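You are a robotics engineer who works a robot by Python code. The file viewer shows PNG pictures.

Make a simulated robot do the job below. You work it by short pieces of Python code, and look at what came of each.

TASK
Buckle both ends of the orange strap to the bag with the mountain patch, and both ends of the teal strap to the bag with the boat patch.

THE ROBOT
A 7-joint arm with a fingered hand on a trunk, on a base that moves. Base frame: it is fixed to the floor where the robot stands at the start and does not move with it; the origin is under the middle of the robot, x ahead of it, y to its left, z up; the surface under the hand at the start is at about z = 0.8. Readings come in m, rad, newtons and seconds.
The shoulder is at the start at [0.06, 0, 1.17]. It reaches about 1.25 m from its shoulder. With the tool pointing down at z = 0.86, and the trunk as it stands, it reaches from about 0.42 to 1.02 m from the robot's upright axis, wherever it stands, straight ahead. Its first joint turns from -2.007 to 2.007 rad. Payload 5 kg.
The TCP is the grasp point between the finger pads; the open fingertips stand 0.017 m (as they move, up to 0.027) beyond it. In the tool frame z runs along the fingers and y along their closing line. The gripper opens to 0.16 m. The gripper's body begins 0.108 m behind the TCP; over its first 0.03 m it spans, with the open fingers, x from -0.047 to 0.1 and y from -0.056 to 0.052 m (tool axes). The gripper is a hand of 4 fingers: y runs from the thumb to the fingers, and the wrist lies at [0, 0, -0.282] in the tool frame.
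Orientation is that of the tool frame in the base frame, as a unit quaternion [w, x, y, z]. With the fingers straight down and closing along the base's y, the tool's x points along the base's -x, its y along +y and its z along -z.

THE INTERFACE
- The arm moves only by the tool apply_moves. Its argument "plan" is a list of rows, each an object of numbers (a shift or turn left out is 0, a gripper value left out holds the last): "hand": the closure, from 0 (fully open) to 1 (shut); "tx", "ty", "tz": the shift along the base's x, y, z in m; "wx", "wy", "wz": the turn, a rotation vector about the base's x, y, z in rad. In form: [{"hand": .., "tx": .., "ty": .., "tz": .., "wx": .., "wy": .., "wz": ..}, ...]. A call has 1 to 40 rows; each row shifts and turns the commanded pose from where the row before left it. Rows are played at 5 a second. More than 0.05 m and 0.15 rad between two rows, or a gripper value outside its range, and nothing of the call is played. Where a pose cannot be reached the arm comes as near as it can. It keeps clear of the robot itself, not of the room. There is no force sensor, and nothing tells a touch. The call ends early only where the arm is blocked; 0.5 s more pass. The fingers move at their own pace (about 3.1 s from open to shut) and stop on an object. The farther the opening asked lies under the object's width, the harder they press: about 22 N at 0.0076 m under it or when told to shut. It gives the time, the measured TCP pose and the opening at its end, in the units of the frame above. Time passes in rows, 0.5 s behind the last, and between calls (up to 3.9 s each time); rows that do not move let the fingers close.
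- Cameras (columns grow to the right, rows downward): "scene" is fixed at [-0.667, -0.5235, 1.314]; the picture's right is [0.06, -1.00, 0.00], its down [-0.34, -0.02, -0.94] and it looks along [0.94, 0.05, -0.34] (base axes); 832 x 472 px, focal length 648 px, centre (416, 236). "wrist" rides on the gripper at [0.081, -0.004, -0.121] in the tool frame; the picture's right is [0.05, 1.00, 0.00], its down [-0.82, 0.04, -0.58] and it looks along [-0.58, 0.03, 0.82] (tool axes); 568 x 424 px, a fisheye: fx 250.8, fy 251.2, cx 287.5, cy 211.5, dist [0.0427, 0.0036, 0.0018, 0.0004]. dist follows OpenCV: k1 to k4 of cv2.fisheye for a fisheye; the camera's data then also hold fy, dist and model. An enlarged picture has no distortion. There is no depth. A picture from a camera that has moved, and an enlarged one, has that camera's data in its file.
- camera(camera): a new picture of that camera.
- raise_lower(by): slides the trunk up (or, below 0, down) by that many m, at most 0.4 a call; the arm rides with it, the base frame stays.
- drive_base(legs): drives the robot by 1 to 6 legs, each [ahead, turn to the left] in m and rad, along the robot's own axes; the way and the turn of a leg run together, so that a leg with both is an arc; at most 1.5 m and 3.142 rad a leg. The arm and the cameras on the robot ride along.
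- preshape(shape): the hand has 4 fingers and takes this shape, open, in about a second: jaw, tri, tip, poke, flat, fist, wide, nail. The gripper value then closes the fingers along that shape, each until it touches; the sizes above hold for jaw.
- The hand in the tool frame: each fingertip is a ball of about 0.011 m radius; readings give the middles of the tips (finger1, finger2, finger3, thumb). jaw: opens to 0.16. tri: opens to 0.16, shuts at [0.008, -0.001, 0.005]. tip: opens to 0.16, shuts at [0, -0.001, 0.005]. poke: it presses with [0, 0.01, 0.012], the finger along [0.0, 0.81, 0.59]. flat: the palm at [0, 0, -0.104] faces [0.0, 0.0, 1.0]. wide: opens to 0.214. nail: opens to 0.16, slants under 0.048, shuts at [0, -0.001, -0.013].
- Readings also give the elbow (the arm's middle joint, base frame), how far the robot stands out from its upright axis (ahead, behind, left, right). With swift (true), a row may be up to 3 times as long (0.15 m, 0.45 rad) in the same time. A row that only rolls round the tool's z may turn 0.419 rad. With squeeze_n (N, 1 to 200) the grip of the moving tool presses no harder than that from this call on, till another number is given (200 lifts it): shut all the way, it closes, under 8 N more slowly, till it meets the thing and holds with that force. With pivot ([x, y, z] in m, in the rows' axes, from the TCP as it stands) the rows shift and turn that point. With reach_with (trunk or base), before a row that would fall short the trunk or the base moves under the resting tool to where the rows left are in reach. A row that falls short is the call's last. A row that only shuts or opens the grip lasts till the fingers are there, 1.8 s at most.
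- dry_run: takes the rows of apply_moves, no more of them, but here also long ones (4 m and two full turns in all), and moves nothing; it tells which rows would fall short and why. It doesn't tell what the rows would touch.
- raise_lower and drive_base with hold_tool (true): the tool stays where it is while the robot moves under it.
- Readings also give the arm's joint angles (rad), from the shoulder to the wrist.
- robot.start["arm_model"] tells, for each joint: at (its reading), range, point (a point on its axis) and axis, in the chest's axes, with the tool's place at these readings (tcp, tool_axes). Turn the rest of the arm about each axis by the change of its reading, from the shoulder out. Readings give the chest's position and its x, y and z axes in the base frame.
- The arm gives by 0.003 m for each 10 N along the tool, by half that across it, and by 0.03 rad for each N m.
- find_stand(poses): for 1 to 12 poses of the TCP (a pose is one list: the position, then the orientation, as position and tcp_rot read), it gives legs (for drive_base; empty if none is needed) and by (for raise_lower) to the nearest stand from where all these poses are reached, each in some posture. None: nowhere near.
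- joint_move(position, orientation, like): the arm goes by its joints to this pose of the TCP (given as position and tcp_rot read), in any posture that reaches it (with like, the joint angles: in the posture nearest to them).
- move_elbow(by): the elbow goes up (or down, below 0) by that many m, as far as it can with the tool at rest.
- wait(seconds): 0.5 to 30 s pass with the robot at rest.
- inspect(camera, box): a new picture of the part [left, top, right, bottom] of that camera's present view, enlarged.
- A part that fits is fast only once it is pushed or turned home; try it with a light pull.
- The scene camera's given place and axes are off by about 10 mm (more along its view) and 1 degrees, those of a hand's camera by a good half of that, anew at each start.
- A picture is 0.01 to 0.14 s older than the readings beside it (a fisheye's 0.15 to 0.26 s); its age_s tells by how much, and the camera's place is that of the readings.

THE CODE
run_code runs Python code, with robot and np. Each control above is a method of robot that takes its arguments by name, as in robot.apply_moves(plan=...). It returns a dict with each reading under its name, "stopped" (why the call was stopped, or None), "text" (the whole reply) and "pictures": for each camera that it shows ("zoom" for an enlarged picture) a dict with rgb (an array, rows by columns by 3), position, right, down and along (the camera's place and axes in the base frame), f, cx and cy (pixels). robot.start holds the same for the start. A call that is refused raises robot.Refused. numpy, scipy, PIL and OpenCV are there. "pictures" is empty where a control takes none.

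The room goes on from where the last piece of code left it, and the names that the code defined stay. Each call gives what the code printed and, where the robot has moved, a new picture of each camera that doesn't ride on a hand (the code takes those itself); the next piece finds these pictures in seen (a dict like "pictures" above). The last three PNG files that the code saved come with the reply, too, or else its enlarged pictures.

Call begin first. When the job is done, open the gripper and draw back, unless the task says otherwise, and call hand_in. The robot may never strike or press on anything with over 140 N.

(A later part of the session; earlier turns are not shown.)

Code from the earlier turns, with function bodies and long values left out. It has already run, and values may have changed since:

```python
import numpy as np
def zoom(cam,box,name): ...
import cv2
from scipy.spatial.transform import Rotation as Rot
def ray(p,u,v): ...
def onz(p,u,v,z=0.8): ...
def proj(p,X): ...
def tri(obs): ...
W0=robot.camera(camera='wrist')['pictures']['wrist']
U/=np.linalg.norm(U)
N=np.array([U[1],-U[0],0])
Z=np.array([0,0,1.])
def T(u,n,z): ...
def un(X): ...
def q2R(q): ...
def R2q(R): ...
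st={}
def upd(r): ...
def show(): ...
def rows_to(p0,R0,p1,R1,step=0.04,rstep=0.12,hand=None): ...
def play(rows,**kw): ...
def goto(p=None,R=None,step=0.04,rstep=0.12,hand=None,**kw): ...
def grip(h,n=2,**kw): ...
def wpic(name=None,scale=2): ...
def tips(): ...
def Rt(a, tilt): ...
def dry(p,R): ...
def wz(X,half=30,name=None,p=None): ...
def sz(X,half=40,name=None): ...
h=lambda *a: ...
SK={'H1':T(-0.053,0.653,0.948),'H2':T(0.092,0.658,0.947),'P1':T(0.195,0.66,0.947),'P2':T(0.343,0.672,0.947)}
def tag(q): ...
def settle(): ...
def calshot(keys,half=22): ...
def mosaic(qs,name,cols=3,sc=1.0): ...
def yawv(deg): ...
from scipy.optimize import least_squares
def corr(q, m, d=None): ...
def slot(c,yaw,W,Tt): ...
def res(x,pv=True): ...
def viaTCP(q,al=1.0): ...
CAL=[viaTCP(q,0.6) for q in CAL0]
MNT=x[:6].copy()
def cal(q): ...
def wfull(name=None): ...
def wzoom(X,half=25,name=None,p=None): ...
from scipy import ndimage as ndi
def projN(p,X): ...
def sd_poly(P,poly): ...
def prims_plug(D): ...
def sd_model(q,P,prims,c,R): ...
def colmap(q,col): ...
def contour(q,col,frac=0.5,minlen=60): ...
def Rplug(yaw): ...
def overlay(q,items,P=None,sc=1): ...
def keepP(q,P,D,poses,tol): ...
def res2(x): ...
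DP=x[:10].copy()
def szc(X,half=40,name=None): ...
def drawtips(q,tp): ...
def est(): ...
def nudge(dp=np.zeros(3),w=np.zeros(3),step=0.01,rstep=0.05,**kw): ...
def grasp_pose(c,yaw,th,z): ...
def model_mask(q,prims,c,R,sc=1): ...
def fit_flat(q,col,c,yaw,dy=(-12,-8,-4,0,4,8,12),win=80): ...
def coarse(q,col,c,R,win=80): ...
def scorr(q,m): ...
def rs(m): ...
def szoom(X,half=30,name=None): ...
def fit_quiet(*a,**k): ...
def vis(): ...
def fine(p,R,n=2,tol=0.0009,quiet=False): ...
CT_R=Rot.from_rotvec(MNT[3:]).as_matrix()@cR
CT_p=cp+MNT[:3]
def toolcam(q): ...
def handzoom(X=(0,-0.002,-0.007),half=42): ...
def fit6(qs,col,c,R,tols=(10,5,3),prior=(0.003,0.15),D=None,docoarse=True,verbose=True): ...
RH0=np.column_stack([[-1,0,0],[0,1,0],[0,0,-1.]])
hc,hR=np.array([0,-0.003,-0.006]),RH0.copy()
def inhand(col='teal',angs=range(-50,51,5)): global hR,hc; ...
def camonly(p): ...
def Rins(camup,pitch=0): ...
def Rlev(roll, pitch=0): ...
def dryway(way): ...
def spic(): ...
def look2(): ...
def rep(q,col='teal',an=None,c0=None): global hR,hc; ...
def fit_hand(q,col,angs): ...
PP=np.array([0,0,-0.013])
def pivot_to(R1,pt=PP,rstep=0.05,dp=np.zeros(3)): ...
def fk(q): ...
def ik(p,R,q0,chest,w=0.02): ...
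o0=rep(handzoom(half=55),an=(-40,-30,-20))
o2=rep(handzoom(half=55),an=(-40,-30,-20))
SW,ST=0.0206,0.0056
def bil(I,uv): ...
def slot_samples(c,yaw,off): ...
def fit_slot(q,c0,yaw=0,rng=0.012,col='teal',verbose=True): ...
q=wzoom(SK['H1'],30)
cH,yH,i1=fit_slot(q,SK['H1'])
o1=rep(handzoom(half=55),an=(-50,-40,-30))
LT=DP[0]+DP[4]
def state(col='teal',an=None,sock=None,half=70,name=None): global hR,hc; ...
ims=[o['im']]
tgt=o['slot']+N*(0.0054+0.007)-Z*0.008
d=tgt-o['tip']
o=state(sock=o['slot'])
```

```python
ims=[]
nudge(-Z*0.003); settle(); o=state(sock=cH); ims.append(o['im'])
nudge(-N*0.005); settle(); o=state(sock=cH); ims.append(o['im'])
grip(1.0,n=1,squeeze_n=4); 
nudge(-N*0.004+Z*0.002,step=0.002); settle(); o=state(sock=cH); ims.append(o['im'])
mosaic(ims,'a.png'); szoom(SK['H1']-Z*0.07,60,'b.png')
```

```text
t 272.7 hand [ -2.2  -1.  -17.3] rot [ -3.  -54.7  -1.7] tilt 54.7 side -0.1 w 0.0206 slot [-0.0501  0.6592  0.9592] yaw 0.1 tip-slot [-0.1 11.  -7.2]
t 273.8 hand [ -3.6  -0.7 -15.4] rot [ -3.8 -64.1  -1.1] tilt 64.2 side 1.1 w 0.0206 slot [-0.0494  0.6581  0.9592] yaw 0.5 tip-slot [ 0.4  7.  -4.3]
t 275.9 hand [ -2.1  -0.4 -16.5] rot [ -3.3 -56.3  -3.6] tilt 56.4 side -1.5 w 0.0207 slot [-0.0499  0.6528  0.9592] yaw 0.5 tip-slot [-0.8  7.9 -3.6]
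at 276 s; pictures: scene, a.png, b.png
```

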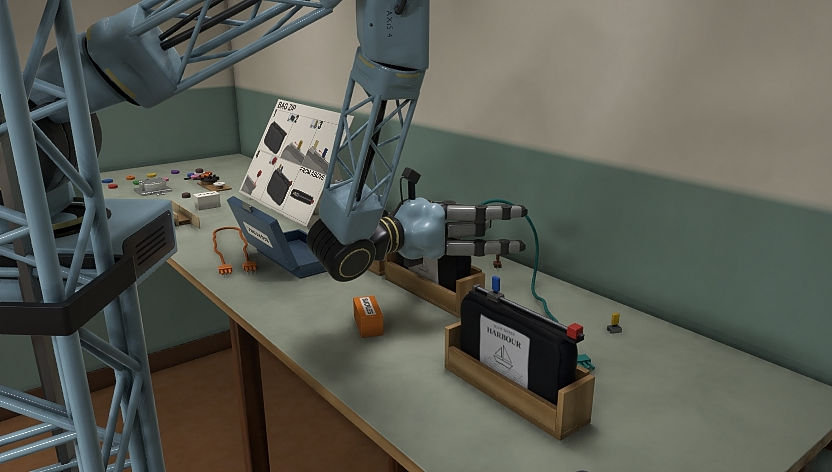

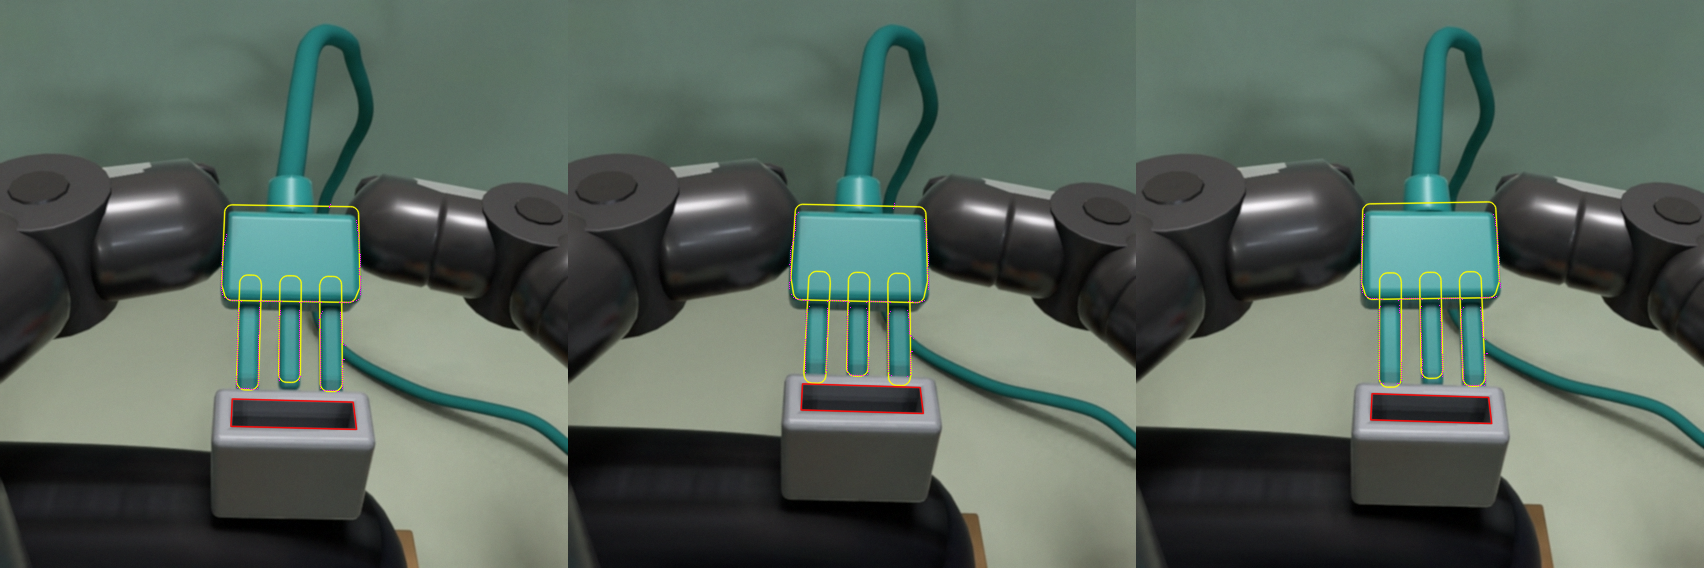

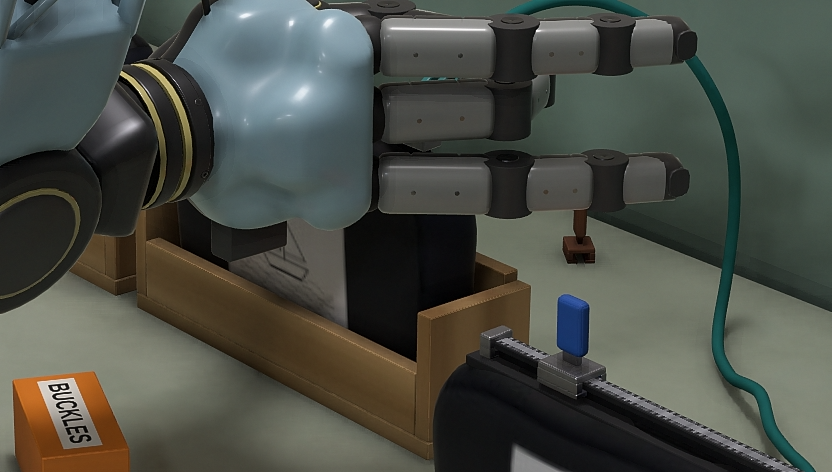

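```python
def colratio(q,col):
    I=ndi.gaussian_filter(q['rgb'].astype(float),(0.8,0.8,0)); R_,G_,B_=I[...,0],I[...,1],I[...,2]
    if col=='teal': C_=(G_+B_)/2; return (C_-R_)/(C_+R_+14)-0.2
    return (R_-G_)/(R_+G_+14)-0.17
def colmask(q,col): return ndi.binary_opening(colratio(q,col)>0,iterations=1)
def contour(q,col,frac=0.5,minlen=60):
    m=colmap(q,col); msk=colmask(q,col)
    er=ndi.binary_erosion(msk,iterations=2)
    def nb(mask,s=1.8): return ndi.gaussian_filter(m*mask,s)/np.maximum(ndi.gaussian_filter(mask.astype(float),s),1e-9)
    out=~ndi.binary_dilation(msk,iterations=2)
    g=m-(frac*nb(er)+(1-frac)*nb(out))
    cs,_=cv2.findContours(msk.astype(np.uint8),cv2.RETR_LIST,cv2.CHAIN_APPROX_NONE)
    cs=[c[:,0,:] for c in cs if len(c)>minlen]
    if not cs: return np.zeros((0,2))
    P=np.concatenate(cs).astype(float)[::2]
    gy,gx=np.gradient(ndi.gaussian_filter(m,1.0))
    f=lambda A,P: ndi.map_coordinates(A,[P[:,1],P[:,0]],order=1,mode='nearest')
    for i in range(3):
        G=np.c_[f(gx,P),f(gy,P)]; n2=(G*G).sum(1)+1e-6
        stp=np.clip(-f(g,P)/np.sqrt(n2),-0.6,0.6); P=P+G/np.sqrt(n2)[:,None]*stp[:,None]*0.8
    H,W=m.shape; ok=(P[:,0]>2)&(P[:,0]<W-3)&(P[:,1]>2)&(P[:,1]<H-3)
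    return P[ok]+0.5
def coarse(q,col,c,R,win=80):
    msk=colmask(q,col).astype(np.float32)
    M=model_mask(q,prims_plug(DP),c,R); ring=cv2.dilate(M,np.ones((15,15),np.uint8))-M
    Tm=M.astype(np.float32)-ring.astype(np.float32)
    ys,xs=np.nonzero(M|ring); y0,y1_,x0_,x1_=ys.min(),ys.max()+1,xs.min(),xs.max()+1
    pad=cv2.copyMakeBorder(msk,win,win,win,win,cv2.BORDER_CONSTANT,value=0)
    sc=cv2.matchTemplate(pad[y0:y1_+2*win,x0_:x1_+2*win],Tm[y0:y1_,x0_:x1_],cv2.TM_CCORR)
    j,i=np.unravel_index(sc.argmax(),sc.shape)
    return np.array([i-win,j-win]),sc.max()/M.sum()
ims=[]; sl=o['slot']
for i in range(3):
    nudge(-N*0.003-Z*(0.001 if i==0 else 0),step=0.0015); settle(); o=state(sock=sl); sl=o['slot']; ims.append(o['im'])
    if sl@N<0.644: break
mosaic(ims,'a.png'); szoom(SK['H1']-Z*0.07,60,'b.png')
```

```text
t 277.2 hand [ -3.5  -0.4 -17.4] rot [ -0.7 -59.2  -2.3] tilt 59.3 side -1.5 w 0.0207 slot [-0.0493  0.6496  0.9592] yaw 0.5 tip-slot [-1.3  7.5 -4.9]
t 278.5 hand [ -3.1  -0.4 -17.9] rot [ -0.6 -57.6  -2.5] tilt 57.6 side -1.8 w 0.0207 slot [-0.0499  0.6445  0.9592] yaw 0.5 tip-slot [-1.   8.5 -5. ]
t 279.8 hand [ -3.3  -1.5 -17.3] rot [ -3.2 -56.6   0. ] tilt 56.6 side 1.6 w 0.0208 slot [-0.0491  0.6426  0.9592] yaw 0.7 tip-slot [ 0.8  8.4 -6.2]
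at 280 s; pictures: scene, a.png, b.png
```

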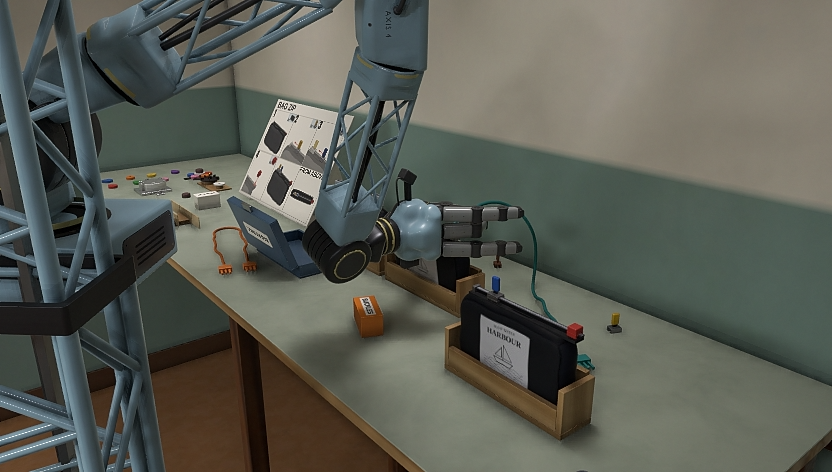

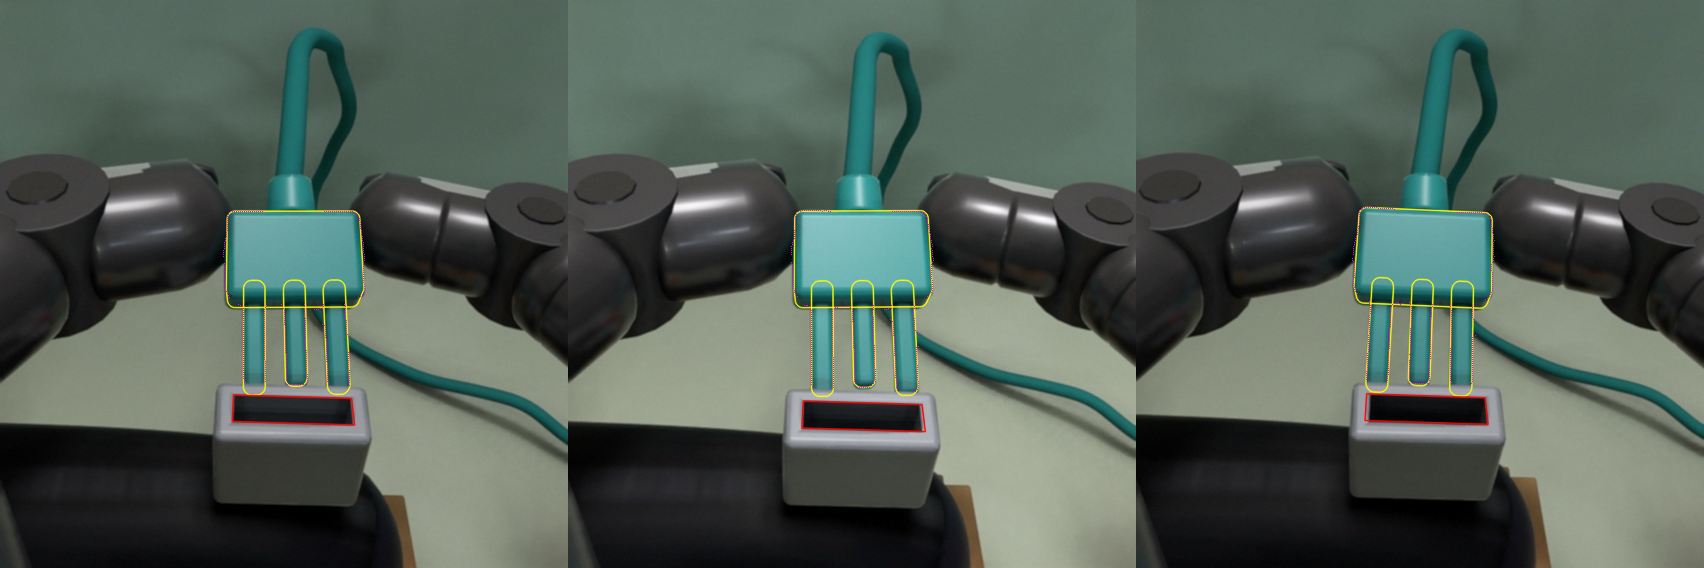

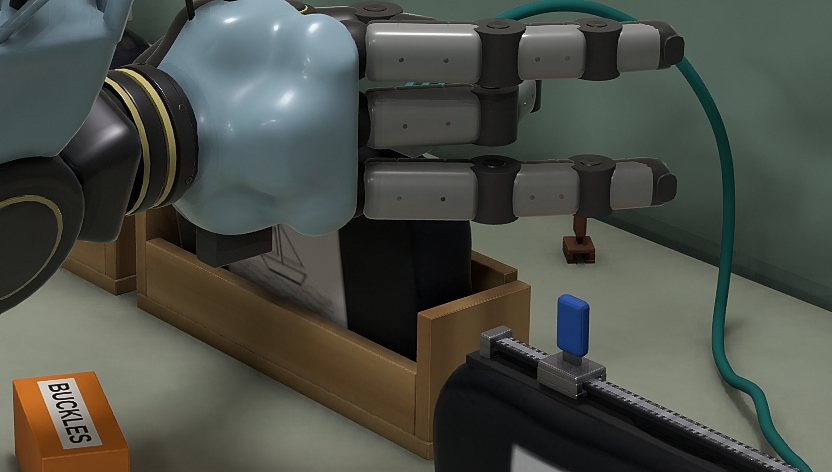

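```python
ims=[]
for i in range(3):
    nudge(-N*0.003,step=0.0015); settle(); o=state(sock=sl); sl=o['slot']; ims.append(o['im'])
    if sl@N<0.636: break
mosaic(ims,'a.png'); szoom(SK['H1']-Z*0.07,60,'b.png')
```

```text
t 281.0 hand [ -2.6  -1.6 -17.3] rot [ -3.4 -41.8  -0.5] tilt 41.8 side 0.8 w 0.0206 slot [-0.0492  0.6433  0.9592] yaw 0.9 tip-slot [ 1.2 10.4 -9.6]
t 282.4 hand [ -3.8  -1.6 -15.9] rot [ -2.9 -34.    0.6] tilt 33.9 side 1.5 w 0.0206 slot [-0.0496  0.6429  0.9592] yaw 0.5 tip-slot [  1.6  11.1 -13.7]
t 283.8 hand [ -5.1  -1.4 -14.4] rot [ -1.7 -32.5   1.4] tilt 32.5 side 1.8 w 0.0210 slot [-0.0493  0.6434  0.9592] yaw -0.1 tip-slot [  1.6  10.3 -15.6]
at 289 s; pictures: scene, a.png, b.png
```

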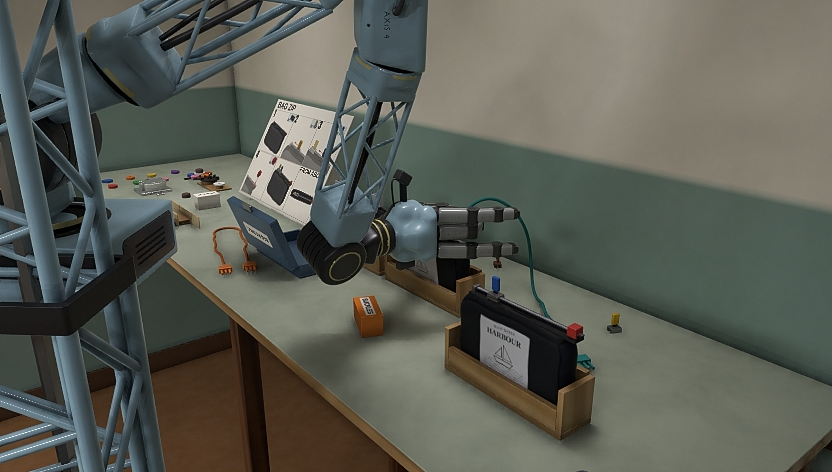

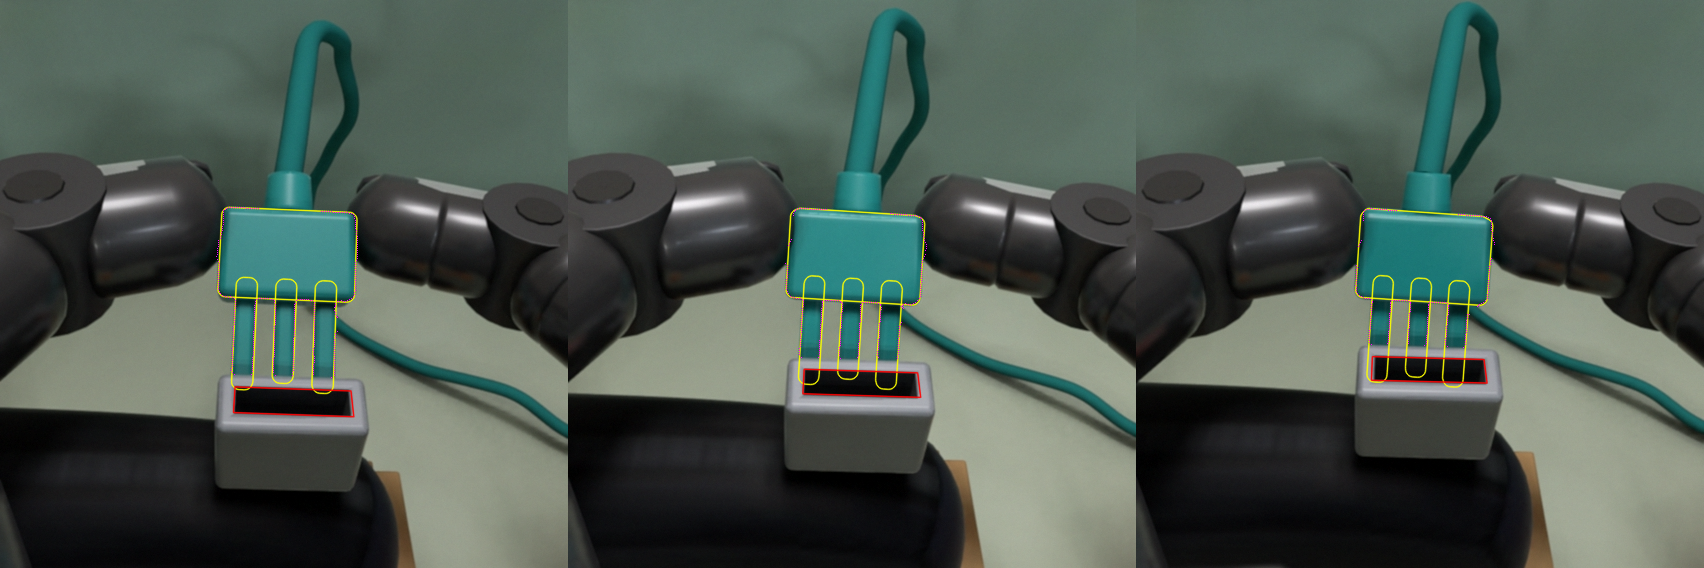

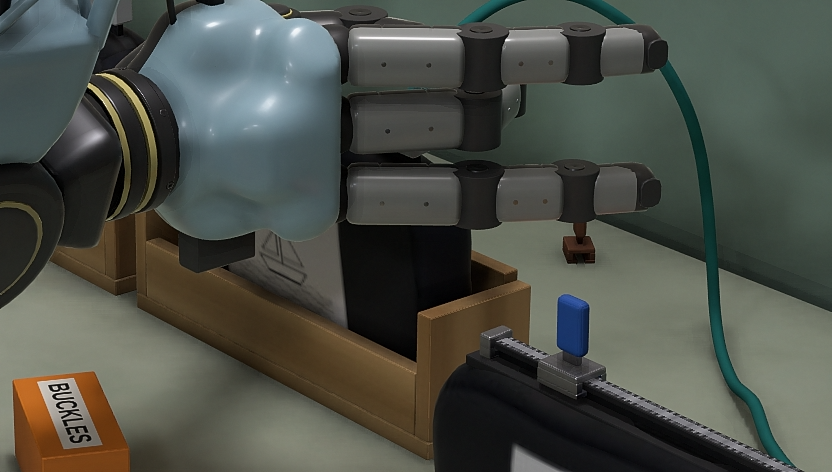

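```python
ims=[]; sc_=[]
for dn,dz in[(-0.006,0.005),(-0.006,0.004),(-0.006,0.002),(-0.005,0.0),(-0.005,0.0)]:
    nudge(N*dn+Z*dz,step=0.002); settle(); o=state(sock=sl); sl=o['slot']; ims.append(o['im'])
    P_=o['pw']+o['Rw']@PP; print('   P-slot',un(P_-sl)*1000)
    if sl@N<0.636: break
mosaic(ims,'a.png'); wfull('b.png')
```

```text
t 293.1 hand [ -5.7  -1.2 -12.2] rot [ -1.2 -19.8   2. ] tilt 19.8 side 2.2 w 0.0213 slot [-0.0491  0.6424  0.9592] yaw 0.6 tip-slot [  1.   12.4 -14.4]
   P-slot [-1.2372 20.5729 16.0464]
t 299.8 hand [ -5.6  -1.3 -10.3] rot [ -1.2 -10.1   2.6] tilt 10.1 side 2.8 w 0.0211 slot [-0.0485  0.6422  0.9592] yaw 0.2 tip-slot [  0.9  12.6 -11.9]
   P-slot [-1.6828 14.4877 19.6258]
t 306.5 hand [-5.3 -1.5 -8.6] rot [-1.2 -6.9  2.8] tilt 6.9 side 3.1 w 0.0211 slot [-0.0489  0.643   0.9592] yaw 0.3 tip-slot [ 0.6  9.3 -8.5]
   P-slot [-2.3516  8.1113 22.942 ]
t 312.9 hand [-5.4 -1.7 -6.1] rot [-0.7 -2.9  3.1] tilt 2.9 side 3.2 w 0.0210 slot [-0.048   0.6428  0.9592] yaw -0.1 tip-slot [ 1.3  8.1 -9.3]
   P-slot [-1.793   2.5879 22.455 ]
t 319.2 hand [-5.  -1.9 -4.5] rot [-1.2  4.3  3.6] tilt -4.3 side 3.6 w 0.0210 slot [-0.0482  0.6436  0.9592] yaw -0.7 tip-slot [ 1.6  8.6 -8.5]
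   P-slot [-1.9814 -1.9246 22.7639]
at 320 s; pictures: scene, a.png, b.png
```

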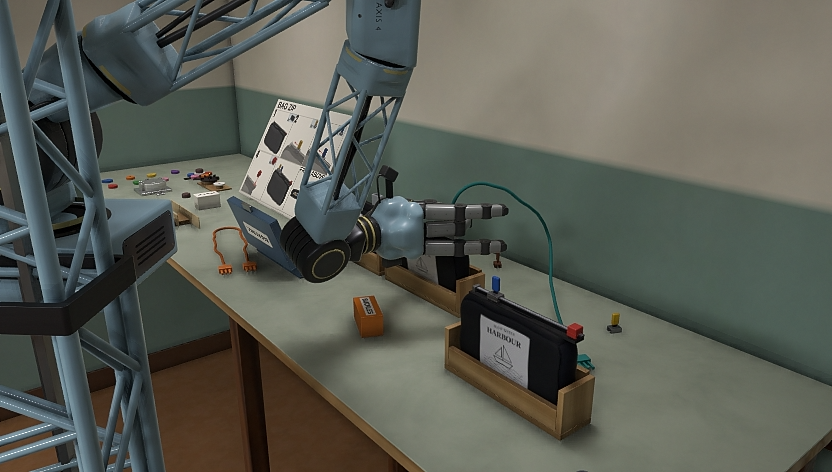

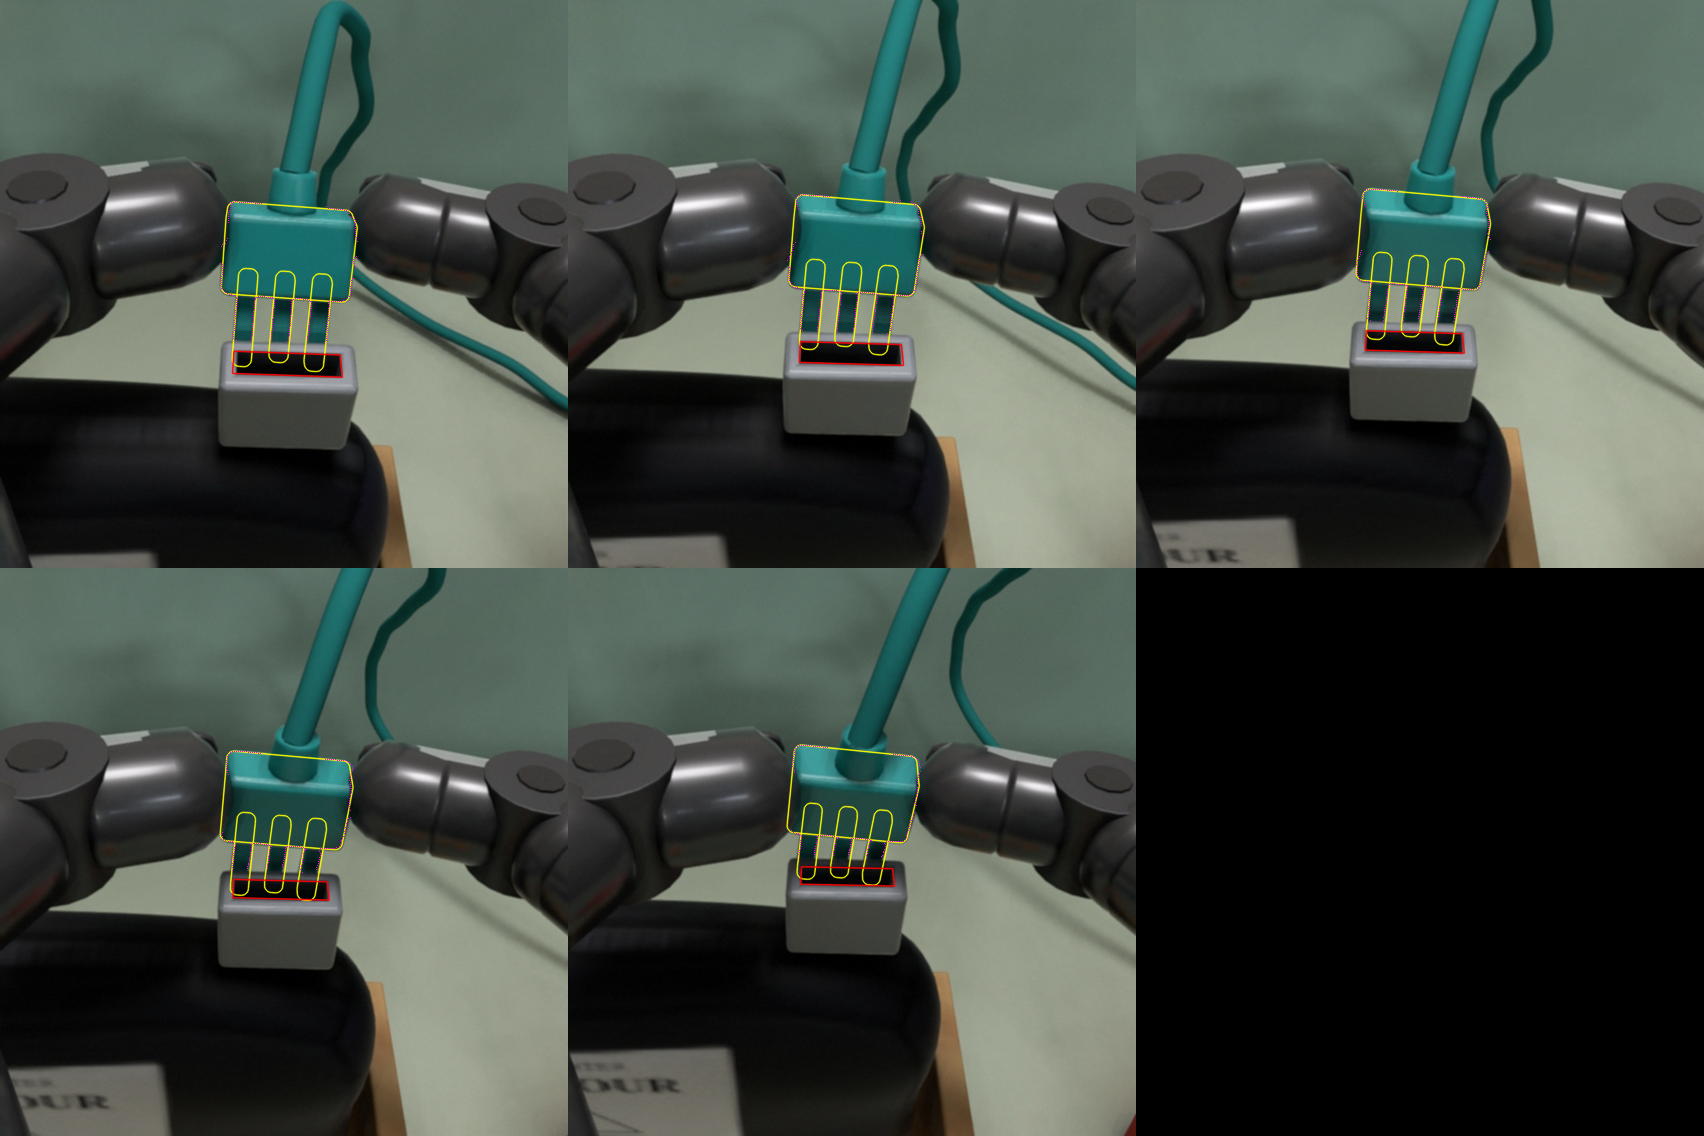

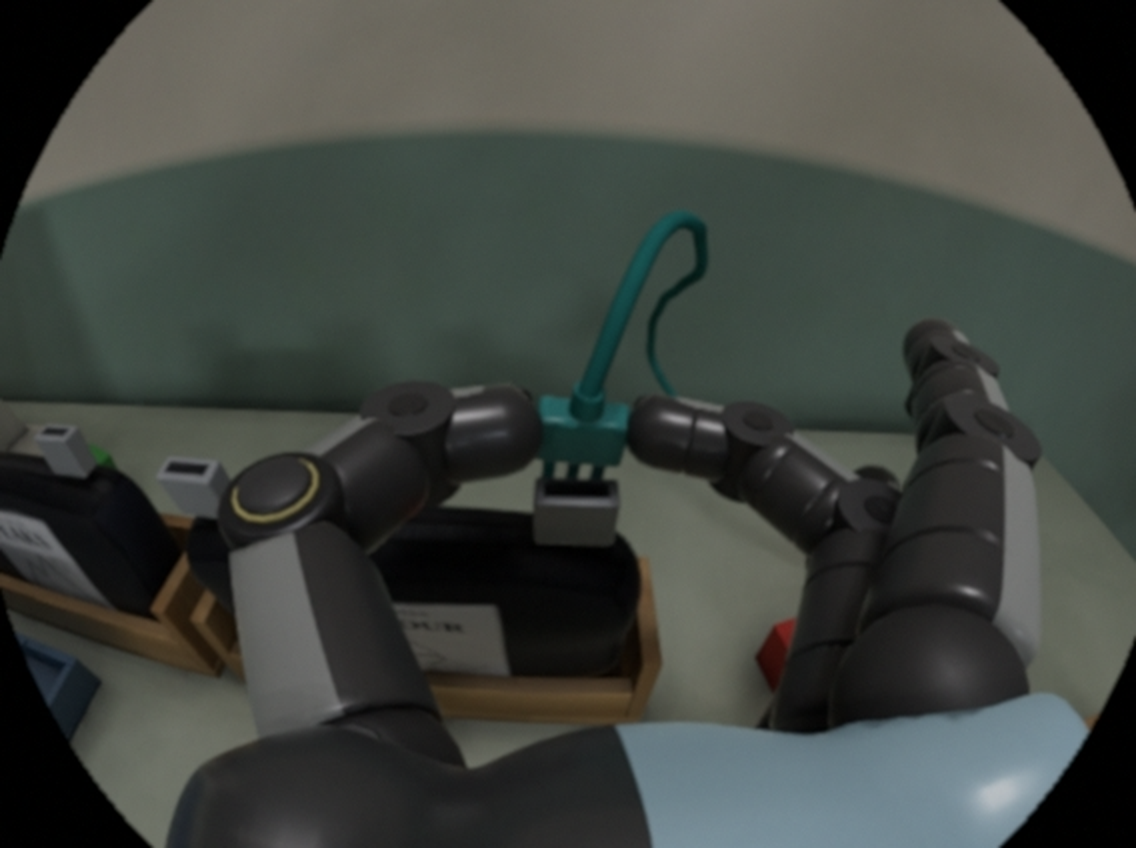

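```python
import time
def slot_fast(q,c0,yaw=0,rng=0.004,col='teal'):
    I=np.log(cv2.GaussianBlur(q['rgb'].astype(np.float32).mean(2),(0,0),0.7)+6)
    bad=cv2.dilate((colratio(q,col)>-0.06).astype(np.uint8),np.ones((5,5),np.uint8)).astype(np.float32)
    def scores(cs,yaw,d):
        Po,_=slot_samples(np.zeros(3),yaw,d); Pi,_=slot_samples(np.zeros(3),yaw,-d); n=len(Po)
        uo=projN(q,(cs[:,None]+Po[None]).reshape(-1,3))[0]; ui=projN(q,(cs[:,None]+Pi[None]).reshape(-1,3))[0]
        ok=(bil(bad,uo)+bil(bad,ui))<0.1
        return (np.clip(bil(I,uo)-bil(I,ui),-0.8,0.8)*ok).reshape(-1,n).mean(1)
    def grid(c,r,s):
        g=np.arange(-r,r+1e-9,s); return c+(g[:,None,None]*U+g[None,:,None]*N).reshape(-1,3)
    cs=grid(c0,rng,0.0007); s=scores(cs,yaw,0.0008); c=cs[s.argmax()]; s0=s.max()
    cs=grid(c,0.0009,0.0001); best=None
    for y_ in(yaw-1.2,yaw,yaw+1.2):
        s=scores(cs,y_,0.00018)+0.3*scores(cs,y_,0.0004)
        if best is None or s.max()>best[0]: best=(s.max(),cs[s.argmax()],y_)
    return best[1],best[2],s0
BOX=None
def fstate(sock,col='teal',rng=0.004,tols=(7,3),half=62,ctr=(-0.016,-0.002,-0.008)):
    global hc,hR
    t0=time.time()
    u,v=proj(toolcam(W0),np.array(ctr)); hw=half
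    raw=tag(robot.inspect(camera='wrist',box=[int(u-hw),int(v-half),int(u+hw),int(v+half)])['pictures']['zoom']); t1_=time.time()
    qt=toolcam(raw); qw=cal(raw)
    P=contour(qt,col); pr=prims_plug(DP); x=np.zeros(6); c,R=hc.copy(),hR.copy()
    pose=lambda x:(c+x[:3],R@Rot.from_rotvec(x[3:]).as_matrix())
    for tol in tols:
        K=keepP(qt,P,DP,[pose(x)],tol)
        f=lambda x: np.r_[sd_model(qt,K,pr,*pose(x)),x[:3]/0.001,x[3:]/0.08]
        so=least_squares(f,x,x_scale=[1e-3]*3+[0.02]*3,loss='cauchy',f_scale=1,max_nfev=8); x=so.x
    hc,hR=pose(x)
    Rw=np.column_stack([qw['right'],qw['down'],qw['along']])@CT_R.T; pw=qw['position']-Rw@CT_p
    tip=pw+Rw@(hc+hR[:,0]*LT); a=Rw@hR[:,0]; o=dict(pw=pw,Rw=Rw,tip=tip,a=a,Rp=Rw@hR,qw=qw,qt=qt,hc=hc.copy(),hR=hR.copy(),K=K,t=st['r']['time'])
    o['tilt']=np.degrees(np.arctan2(-a@N,-a@Z)); o['side']=np.degrees(np.arcsin(a@U))
    o['slot'],o['syaw'],s0=slot_fast(qw,sock,0,rng,col); o['d']=un(tip-o['slot'])
    print('t %.1f hand %s rot %s tilt %.1f side %.1f w %.4f slot %s (%.2f) tip-slot %s  mad %.2f [%.1f %.1f s]'%(st['r']['time'],np.round(hc*1000,1),np.round(np.degrees(Rot.from_matrix(hR@RH0.T).as_rotvec()),1),o['tilt'],o['side'],st['r']['gripper_width'],un(o['slot']),s0,np.round(o['d']*1000,1),np.median(np.abs(so.fun)),t1_-t0,time.time()-t1_))
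    return o
def oim(o):
    im=overlay(o['qt'],[(prims_plug(DP),o['hc'],o['hR'])],o['K'])
    pts=projN(o['qw'],np.array(slot(o['slot'],np.radians(o['syaw']),SW,ST)))[0]; cv2.polylines(im,[np.round((pts-0.5)*16).astype(np.int32)],True,(255,0,0),1,cv2.LINE_AA,4)
    return im
def rw(dp=np.zeros(3),w=np.zeros(3),n=1):
    return [dict(tx=float(dp[0]/n),ty=float(dp[1]/n),tz=float(dp[2]/n),wx=float(w[0]/n),wy=float(w[1]/n),wz=float(w[2]/n)) for i in range(n)]
OS=[]
grip(1.0,n=2,squeeze_n=11); OS.append(fstate(sl,tols=(12,6,3)))
mosaic([oim(o) for o in OS]+[np.clip(OS[0]['qt']['rgb']*2.,0,255).astype(np.uint8)],'a.png')
```

```text
t 320.8 hand [-5.6 -2.1 -3.5] rot [-1.3 -0.6  3.3] tilt 0.6 side 3.4 w 0.0207 slot [-0.0482  0.6438  0.9592] (0.74) tip-slot [ 1.7  7.1 -9.2]  mad 0.49 [1.1 1.2 s]
at 321 s; pictures: scene, a.png
```

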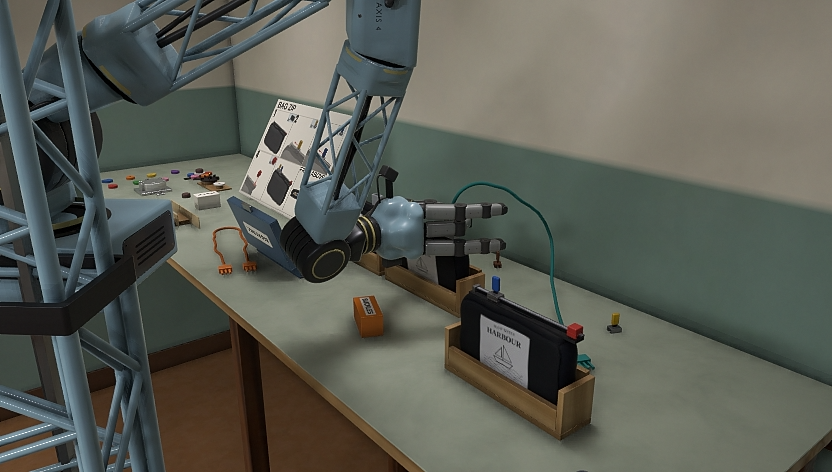

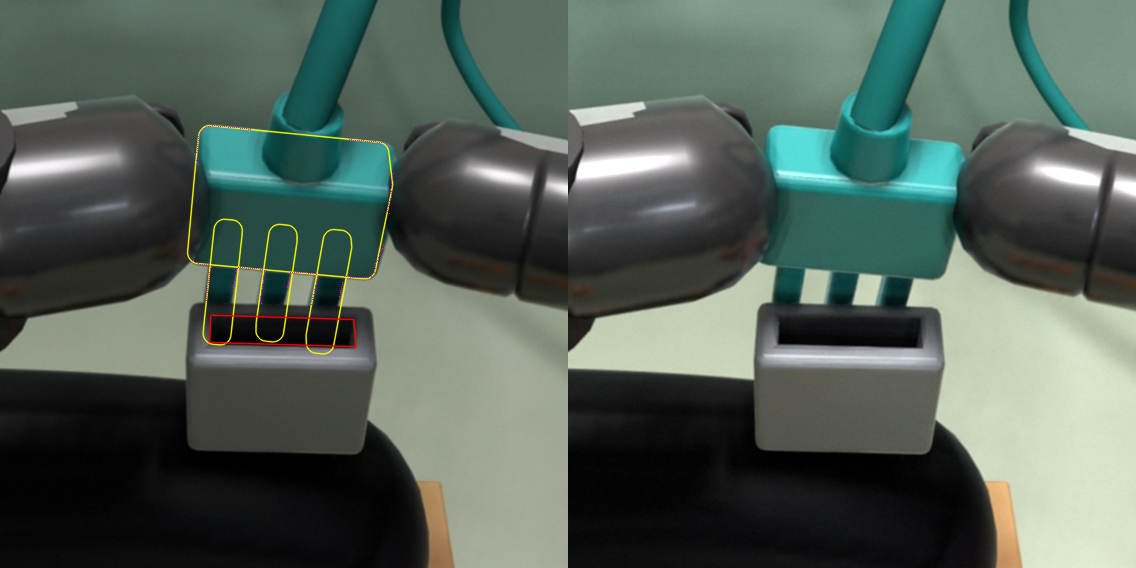

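```python
OS=[]
play(rw(N*0.019,n=5)+rw(Z*0.014,-N*np.radians(3.4),n=3)+rw(-N*0.007,n=2)+rw(n=2))
OS.append(fstate(cH,tols=(14,6,3),rng=0.006)); settle(); OS.append(fstate(OS[-1]['slot']))
mosaic([oim(o) for o in OS],'a.png')
```

```text
t 323.3 hand [-5.4 -1.7 -7.8] rot [-2.3 -5.1  3. ] tilt 5.2 side -0.1 w 0.0207 slot [-0.0547  0.663   0.9592] (0.01) tip-slot [ 5.7 -6.5  5. ]  mad 0.90 [1.6 1.0 s]
t 325.4 hand [-6.2 -1.4 -8.5] rot [ -2.2 -10.8   2.4] tilt 10.9 side -0.6 w 0.0207 slot [-0.0596  0.6676  0.9592] (0.01) tip-slot [ 10.2 -14.2   4.8]  mad 0.60 [1.3 0.8 s]
at 326 s; pictures: scene, a.png
```

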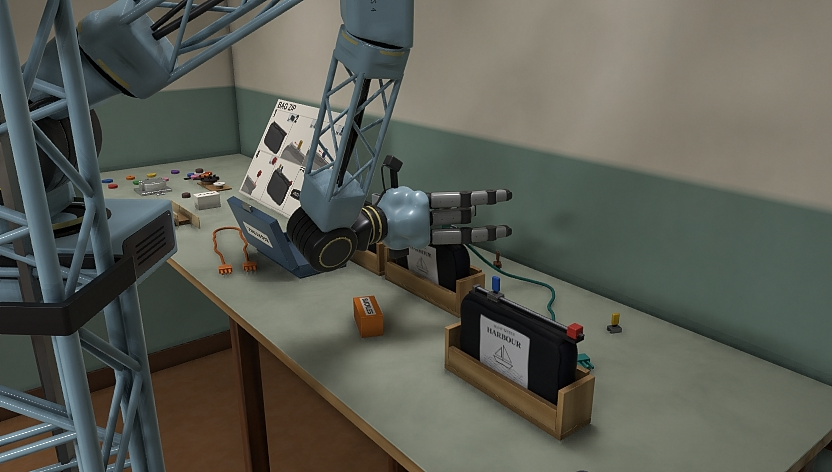

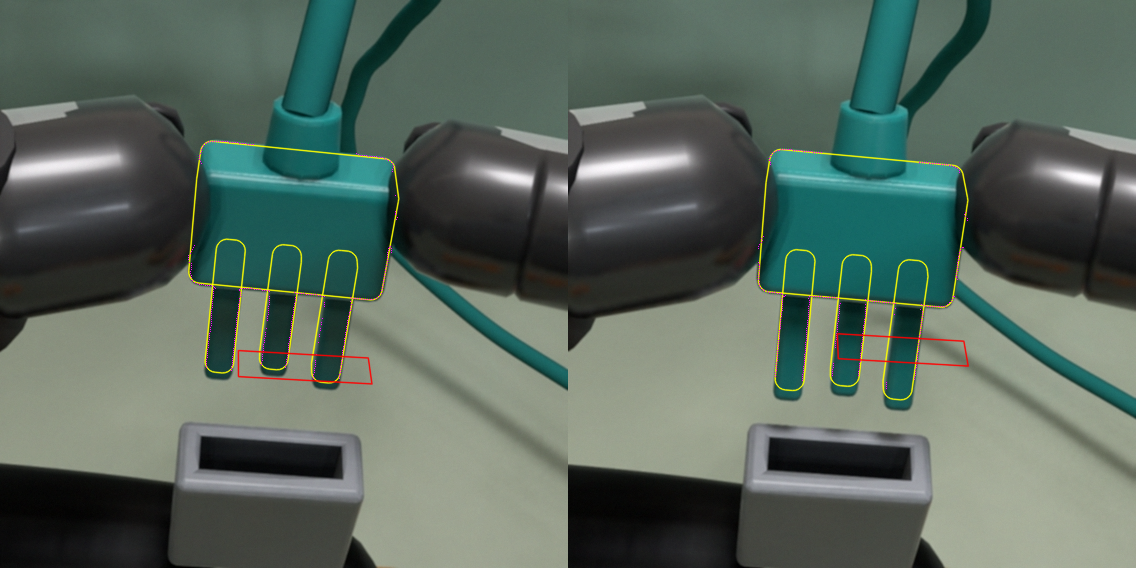

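```python
wfull('a.png'); settle(); show(); print(tips().tolist()); szoom(SK['H1']-Z*0.05-U*0.1,80,'b.png')
```

```text
t 327.0 pos [ 0.4088 -0.5307  0.997 ] un [-0.0513  0.6679  0.997 ] w 0.0 q [1.501, 0.935, 0.386, 2.475, 2.733, 1.656, -2.002] elb [0.108, -0.4236, 1.4328]
[[0.0302, 0.1231, -0.0151], [0.0007, 0.008, -0.0119], [-0.0296, 0.1248, -0.0149], [0.0001, -0.012, -0.014]]
at 327 s; pictures: scene, a.png, b.png
```

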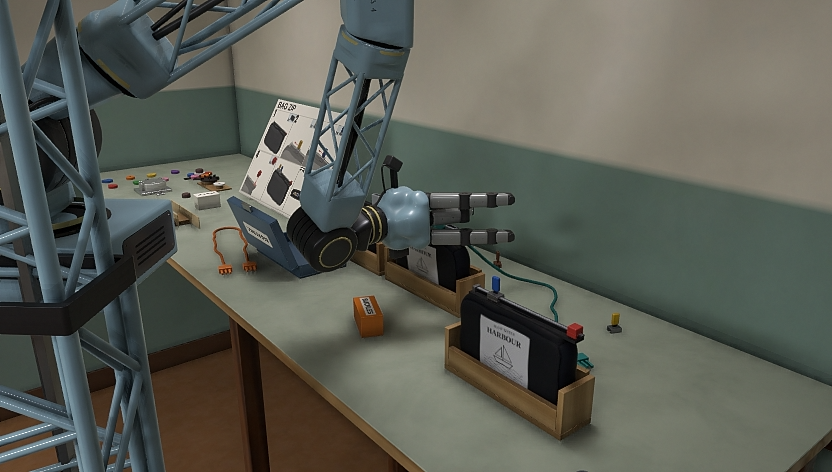

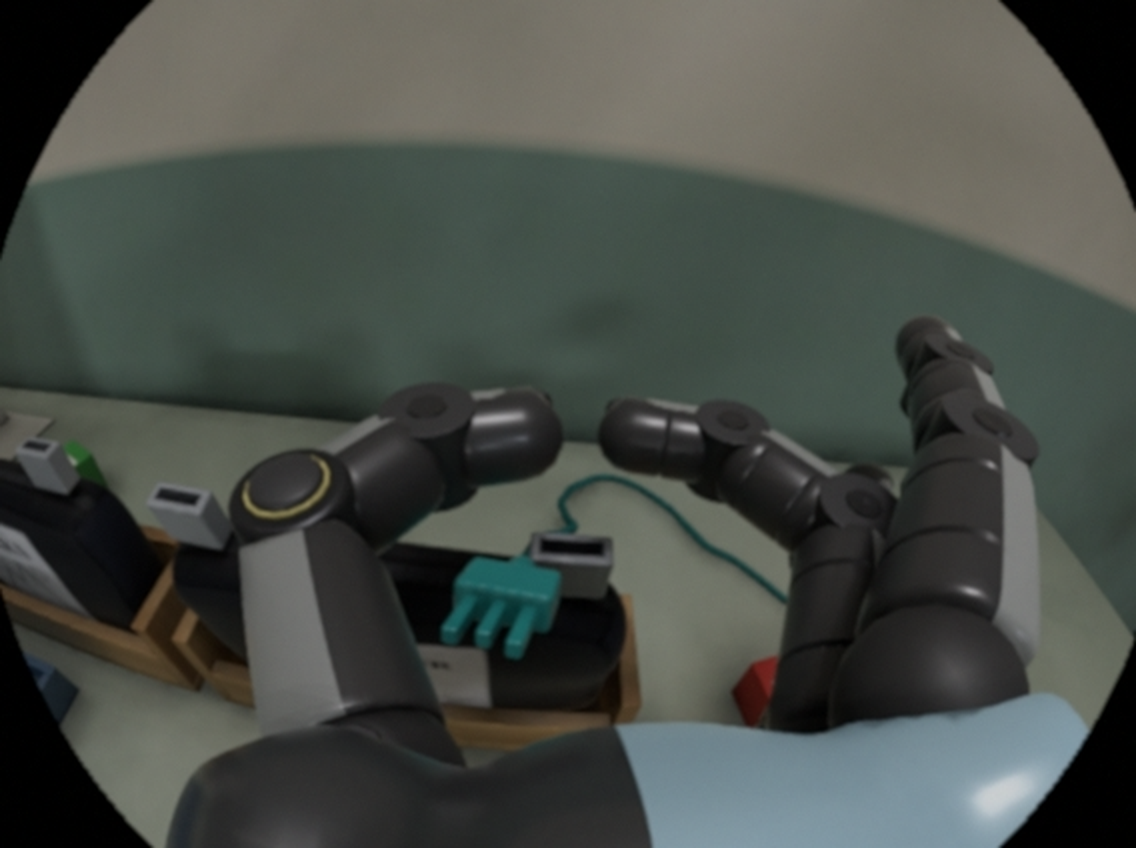

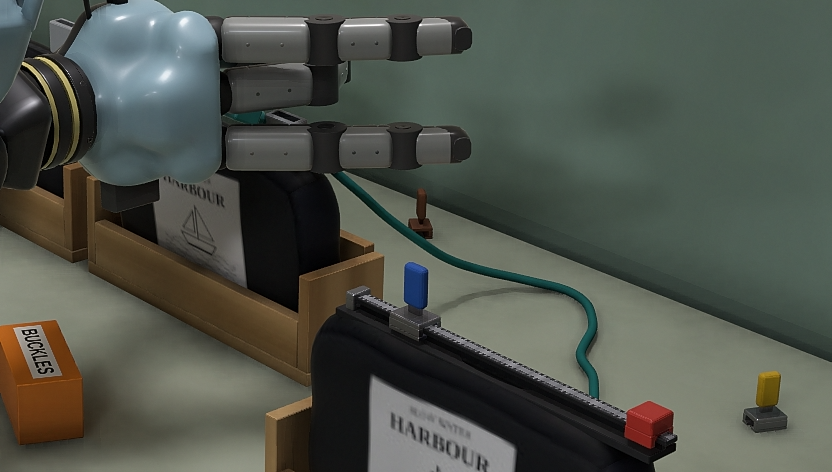

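```python
nudge(Z*0.06,step=0.015)
goto(T(-0.06,0.68,1.12),Rlev(0,45),step=0.03); goto(T(-0.10,0.70,1.10),Rt(N,0),step=0.03); show()
upd(robot.preshape(shape='tip')); grip(0.6,squeeze_n=200); settle()
pA=wfull('a.png'); szoom(T(-0.15,0.78,0.86),65,'b.png')
```

```text
t 337.3 pos [ 0.3939 -0.5871  1.1014] un [-0.1001  0.6999  1.1014] w 0.0 q [0.265, 0.829, -1.241, 1.674, 0.827, 1.258, 0.726] elb [0.4123, -0.1374, 1.4943]
at 341 s; pictures: scene, a.png, b.png
```

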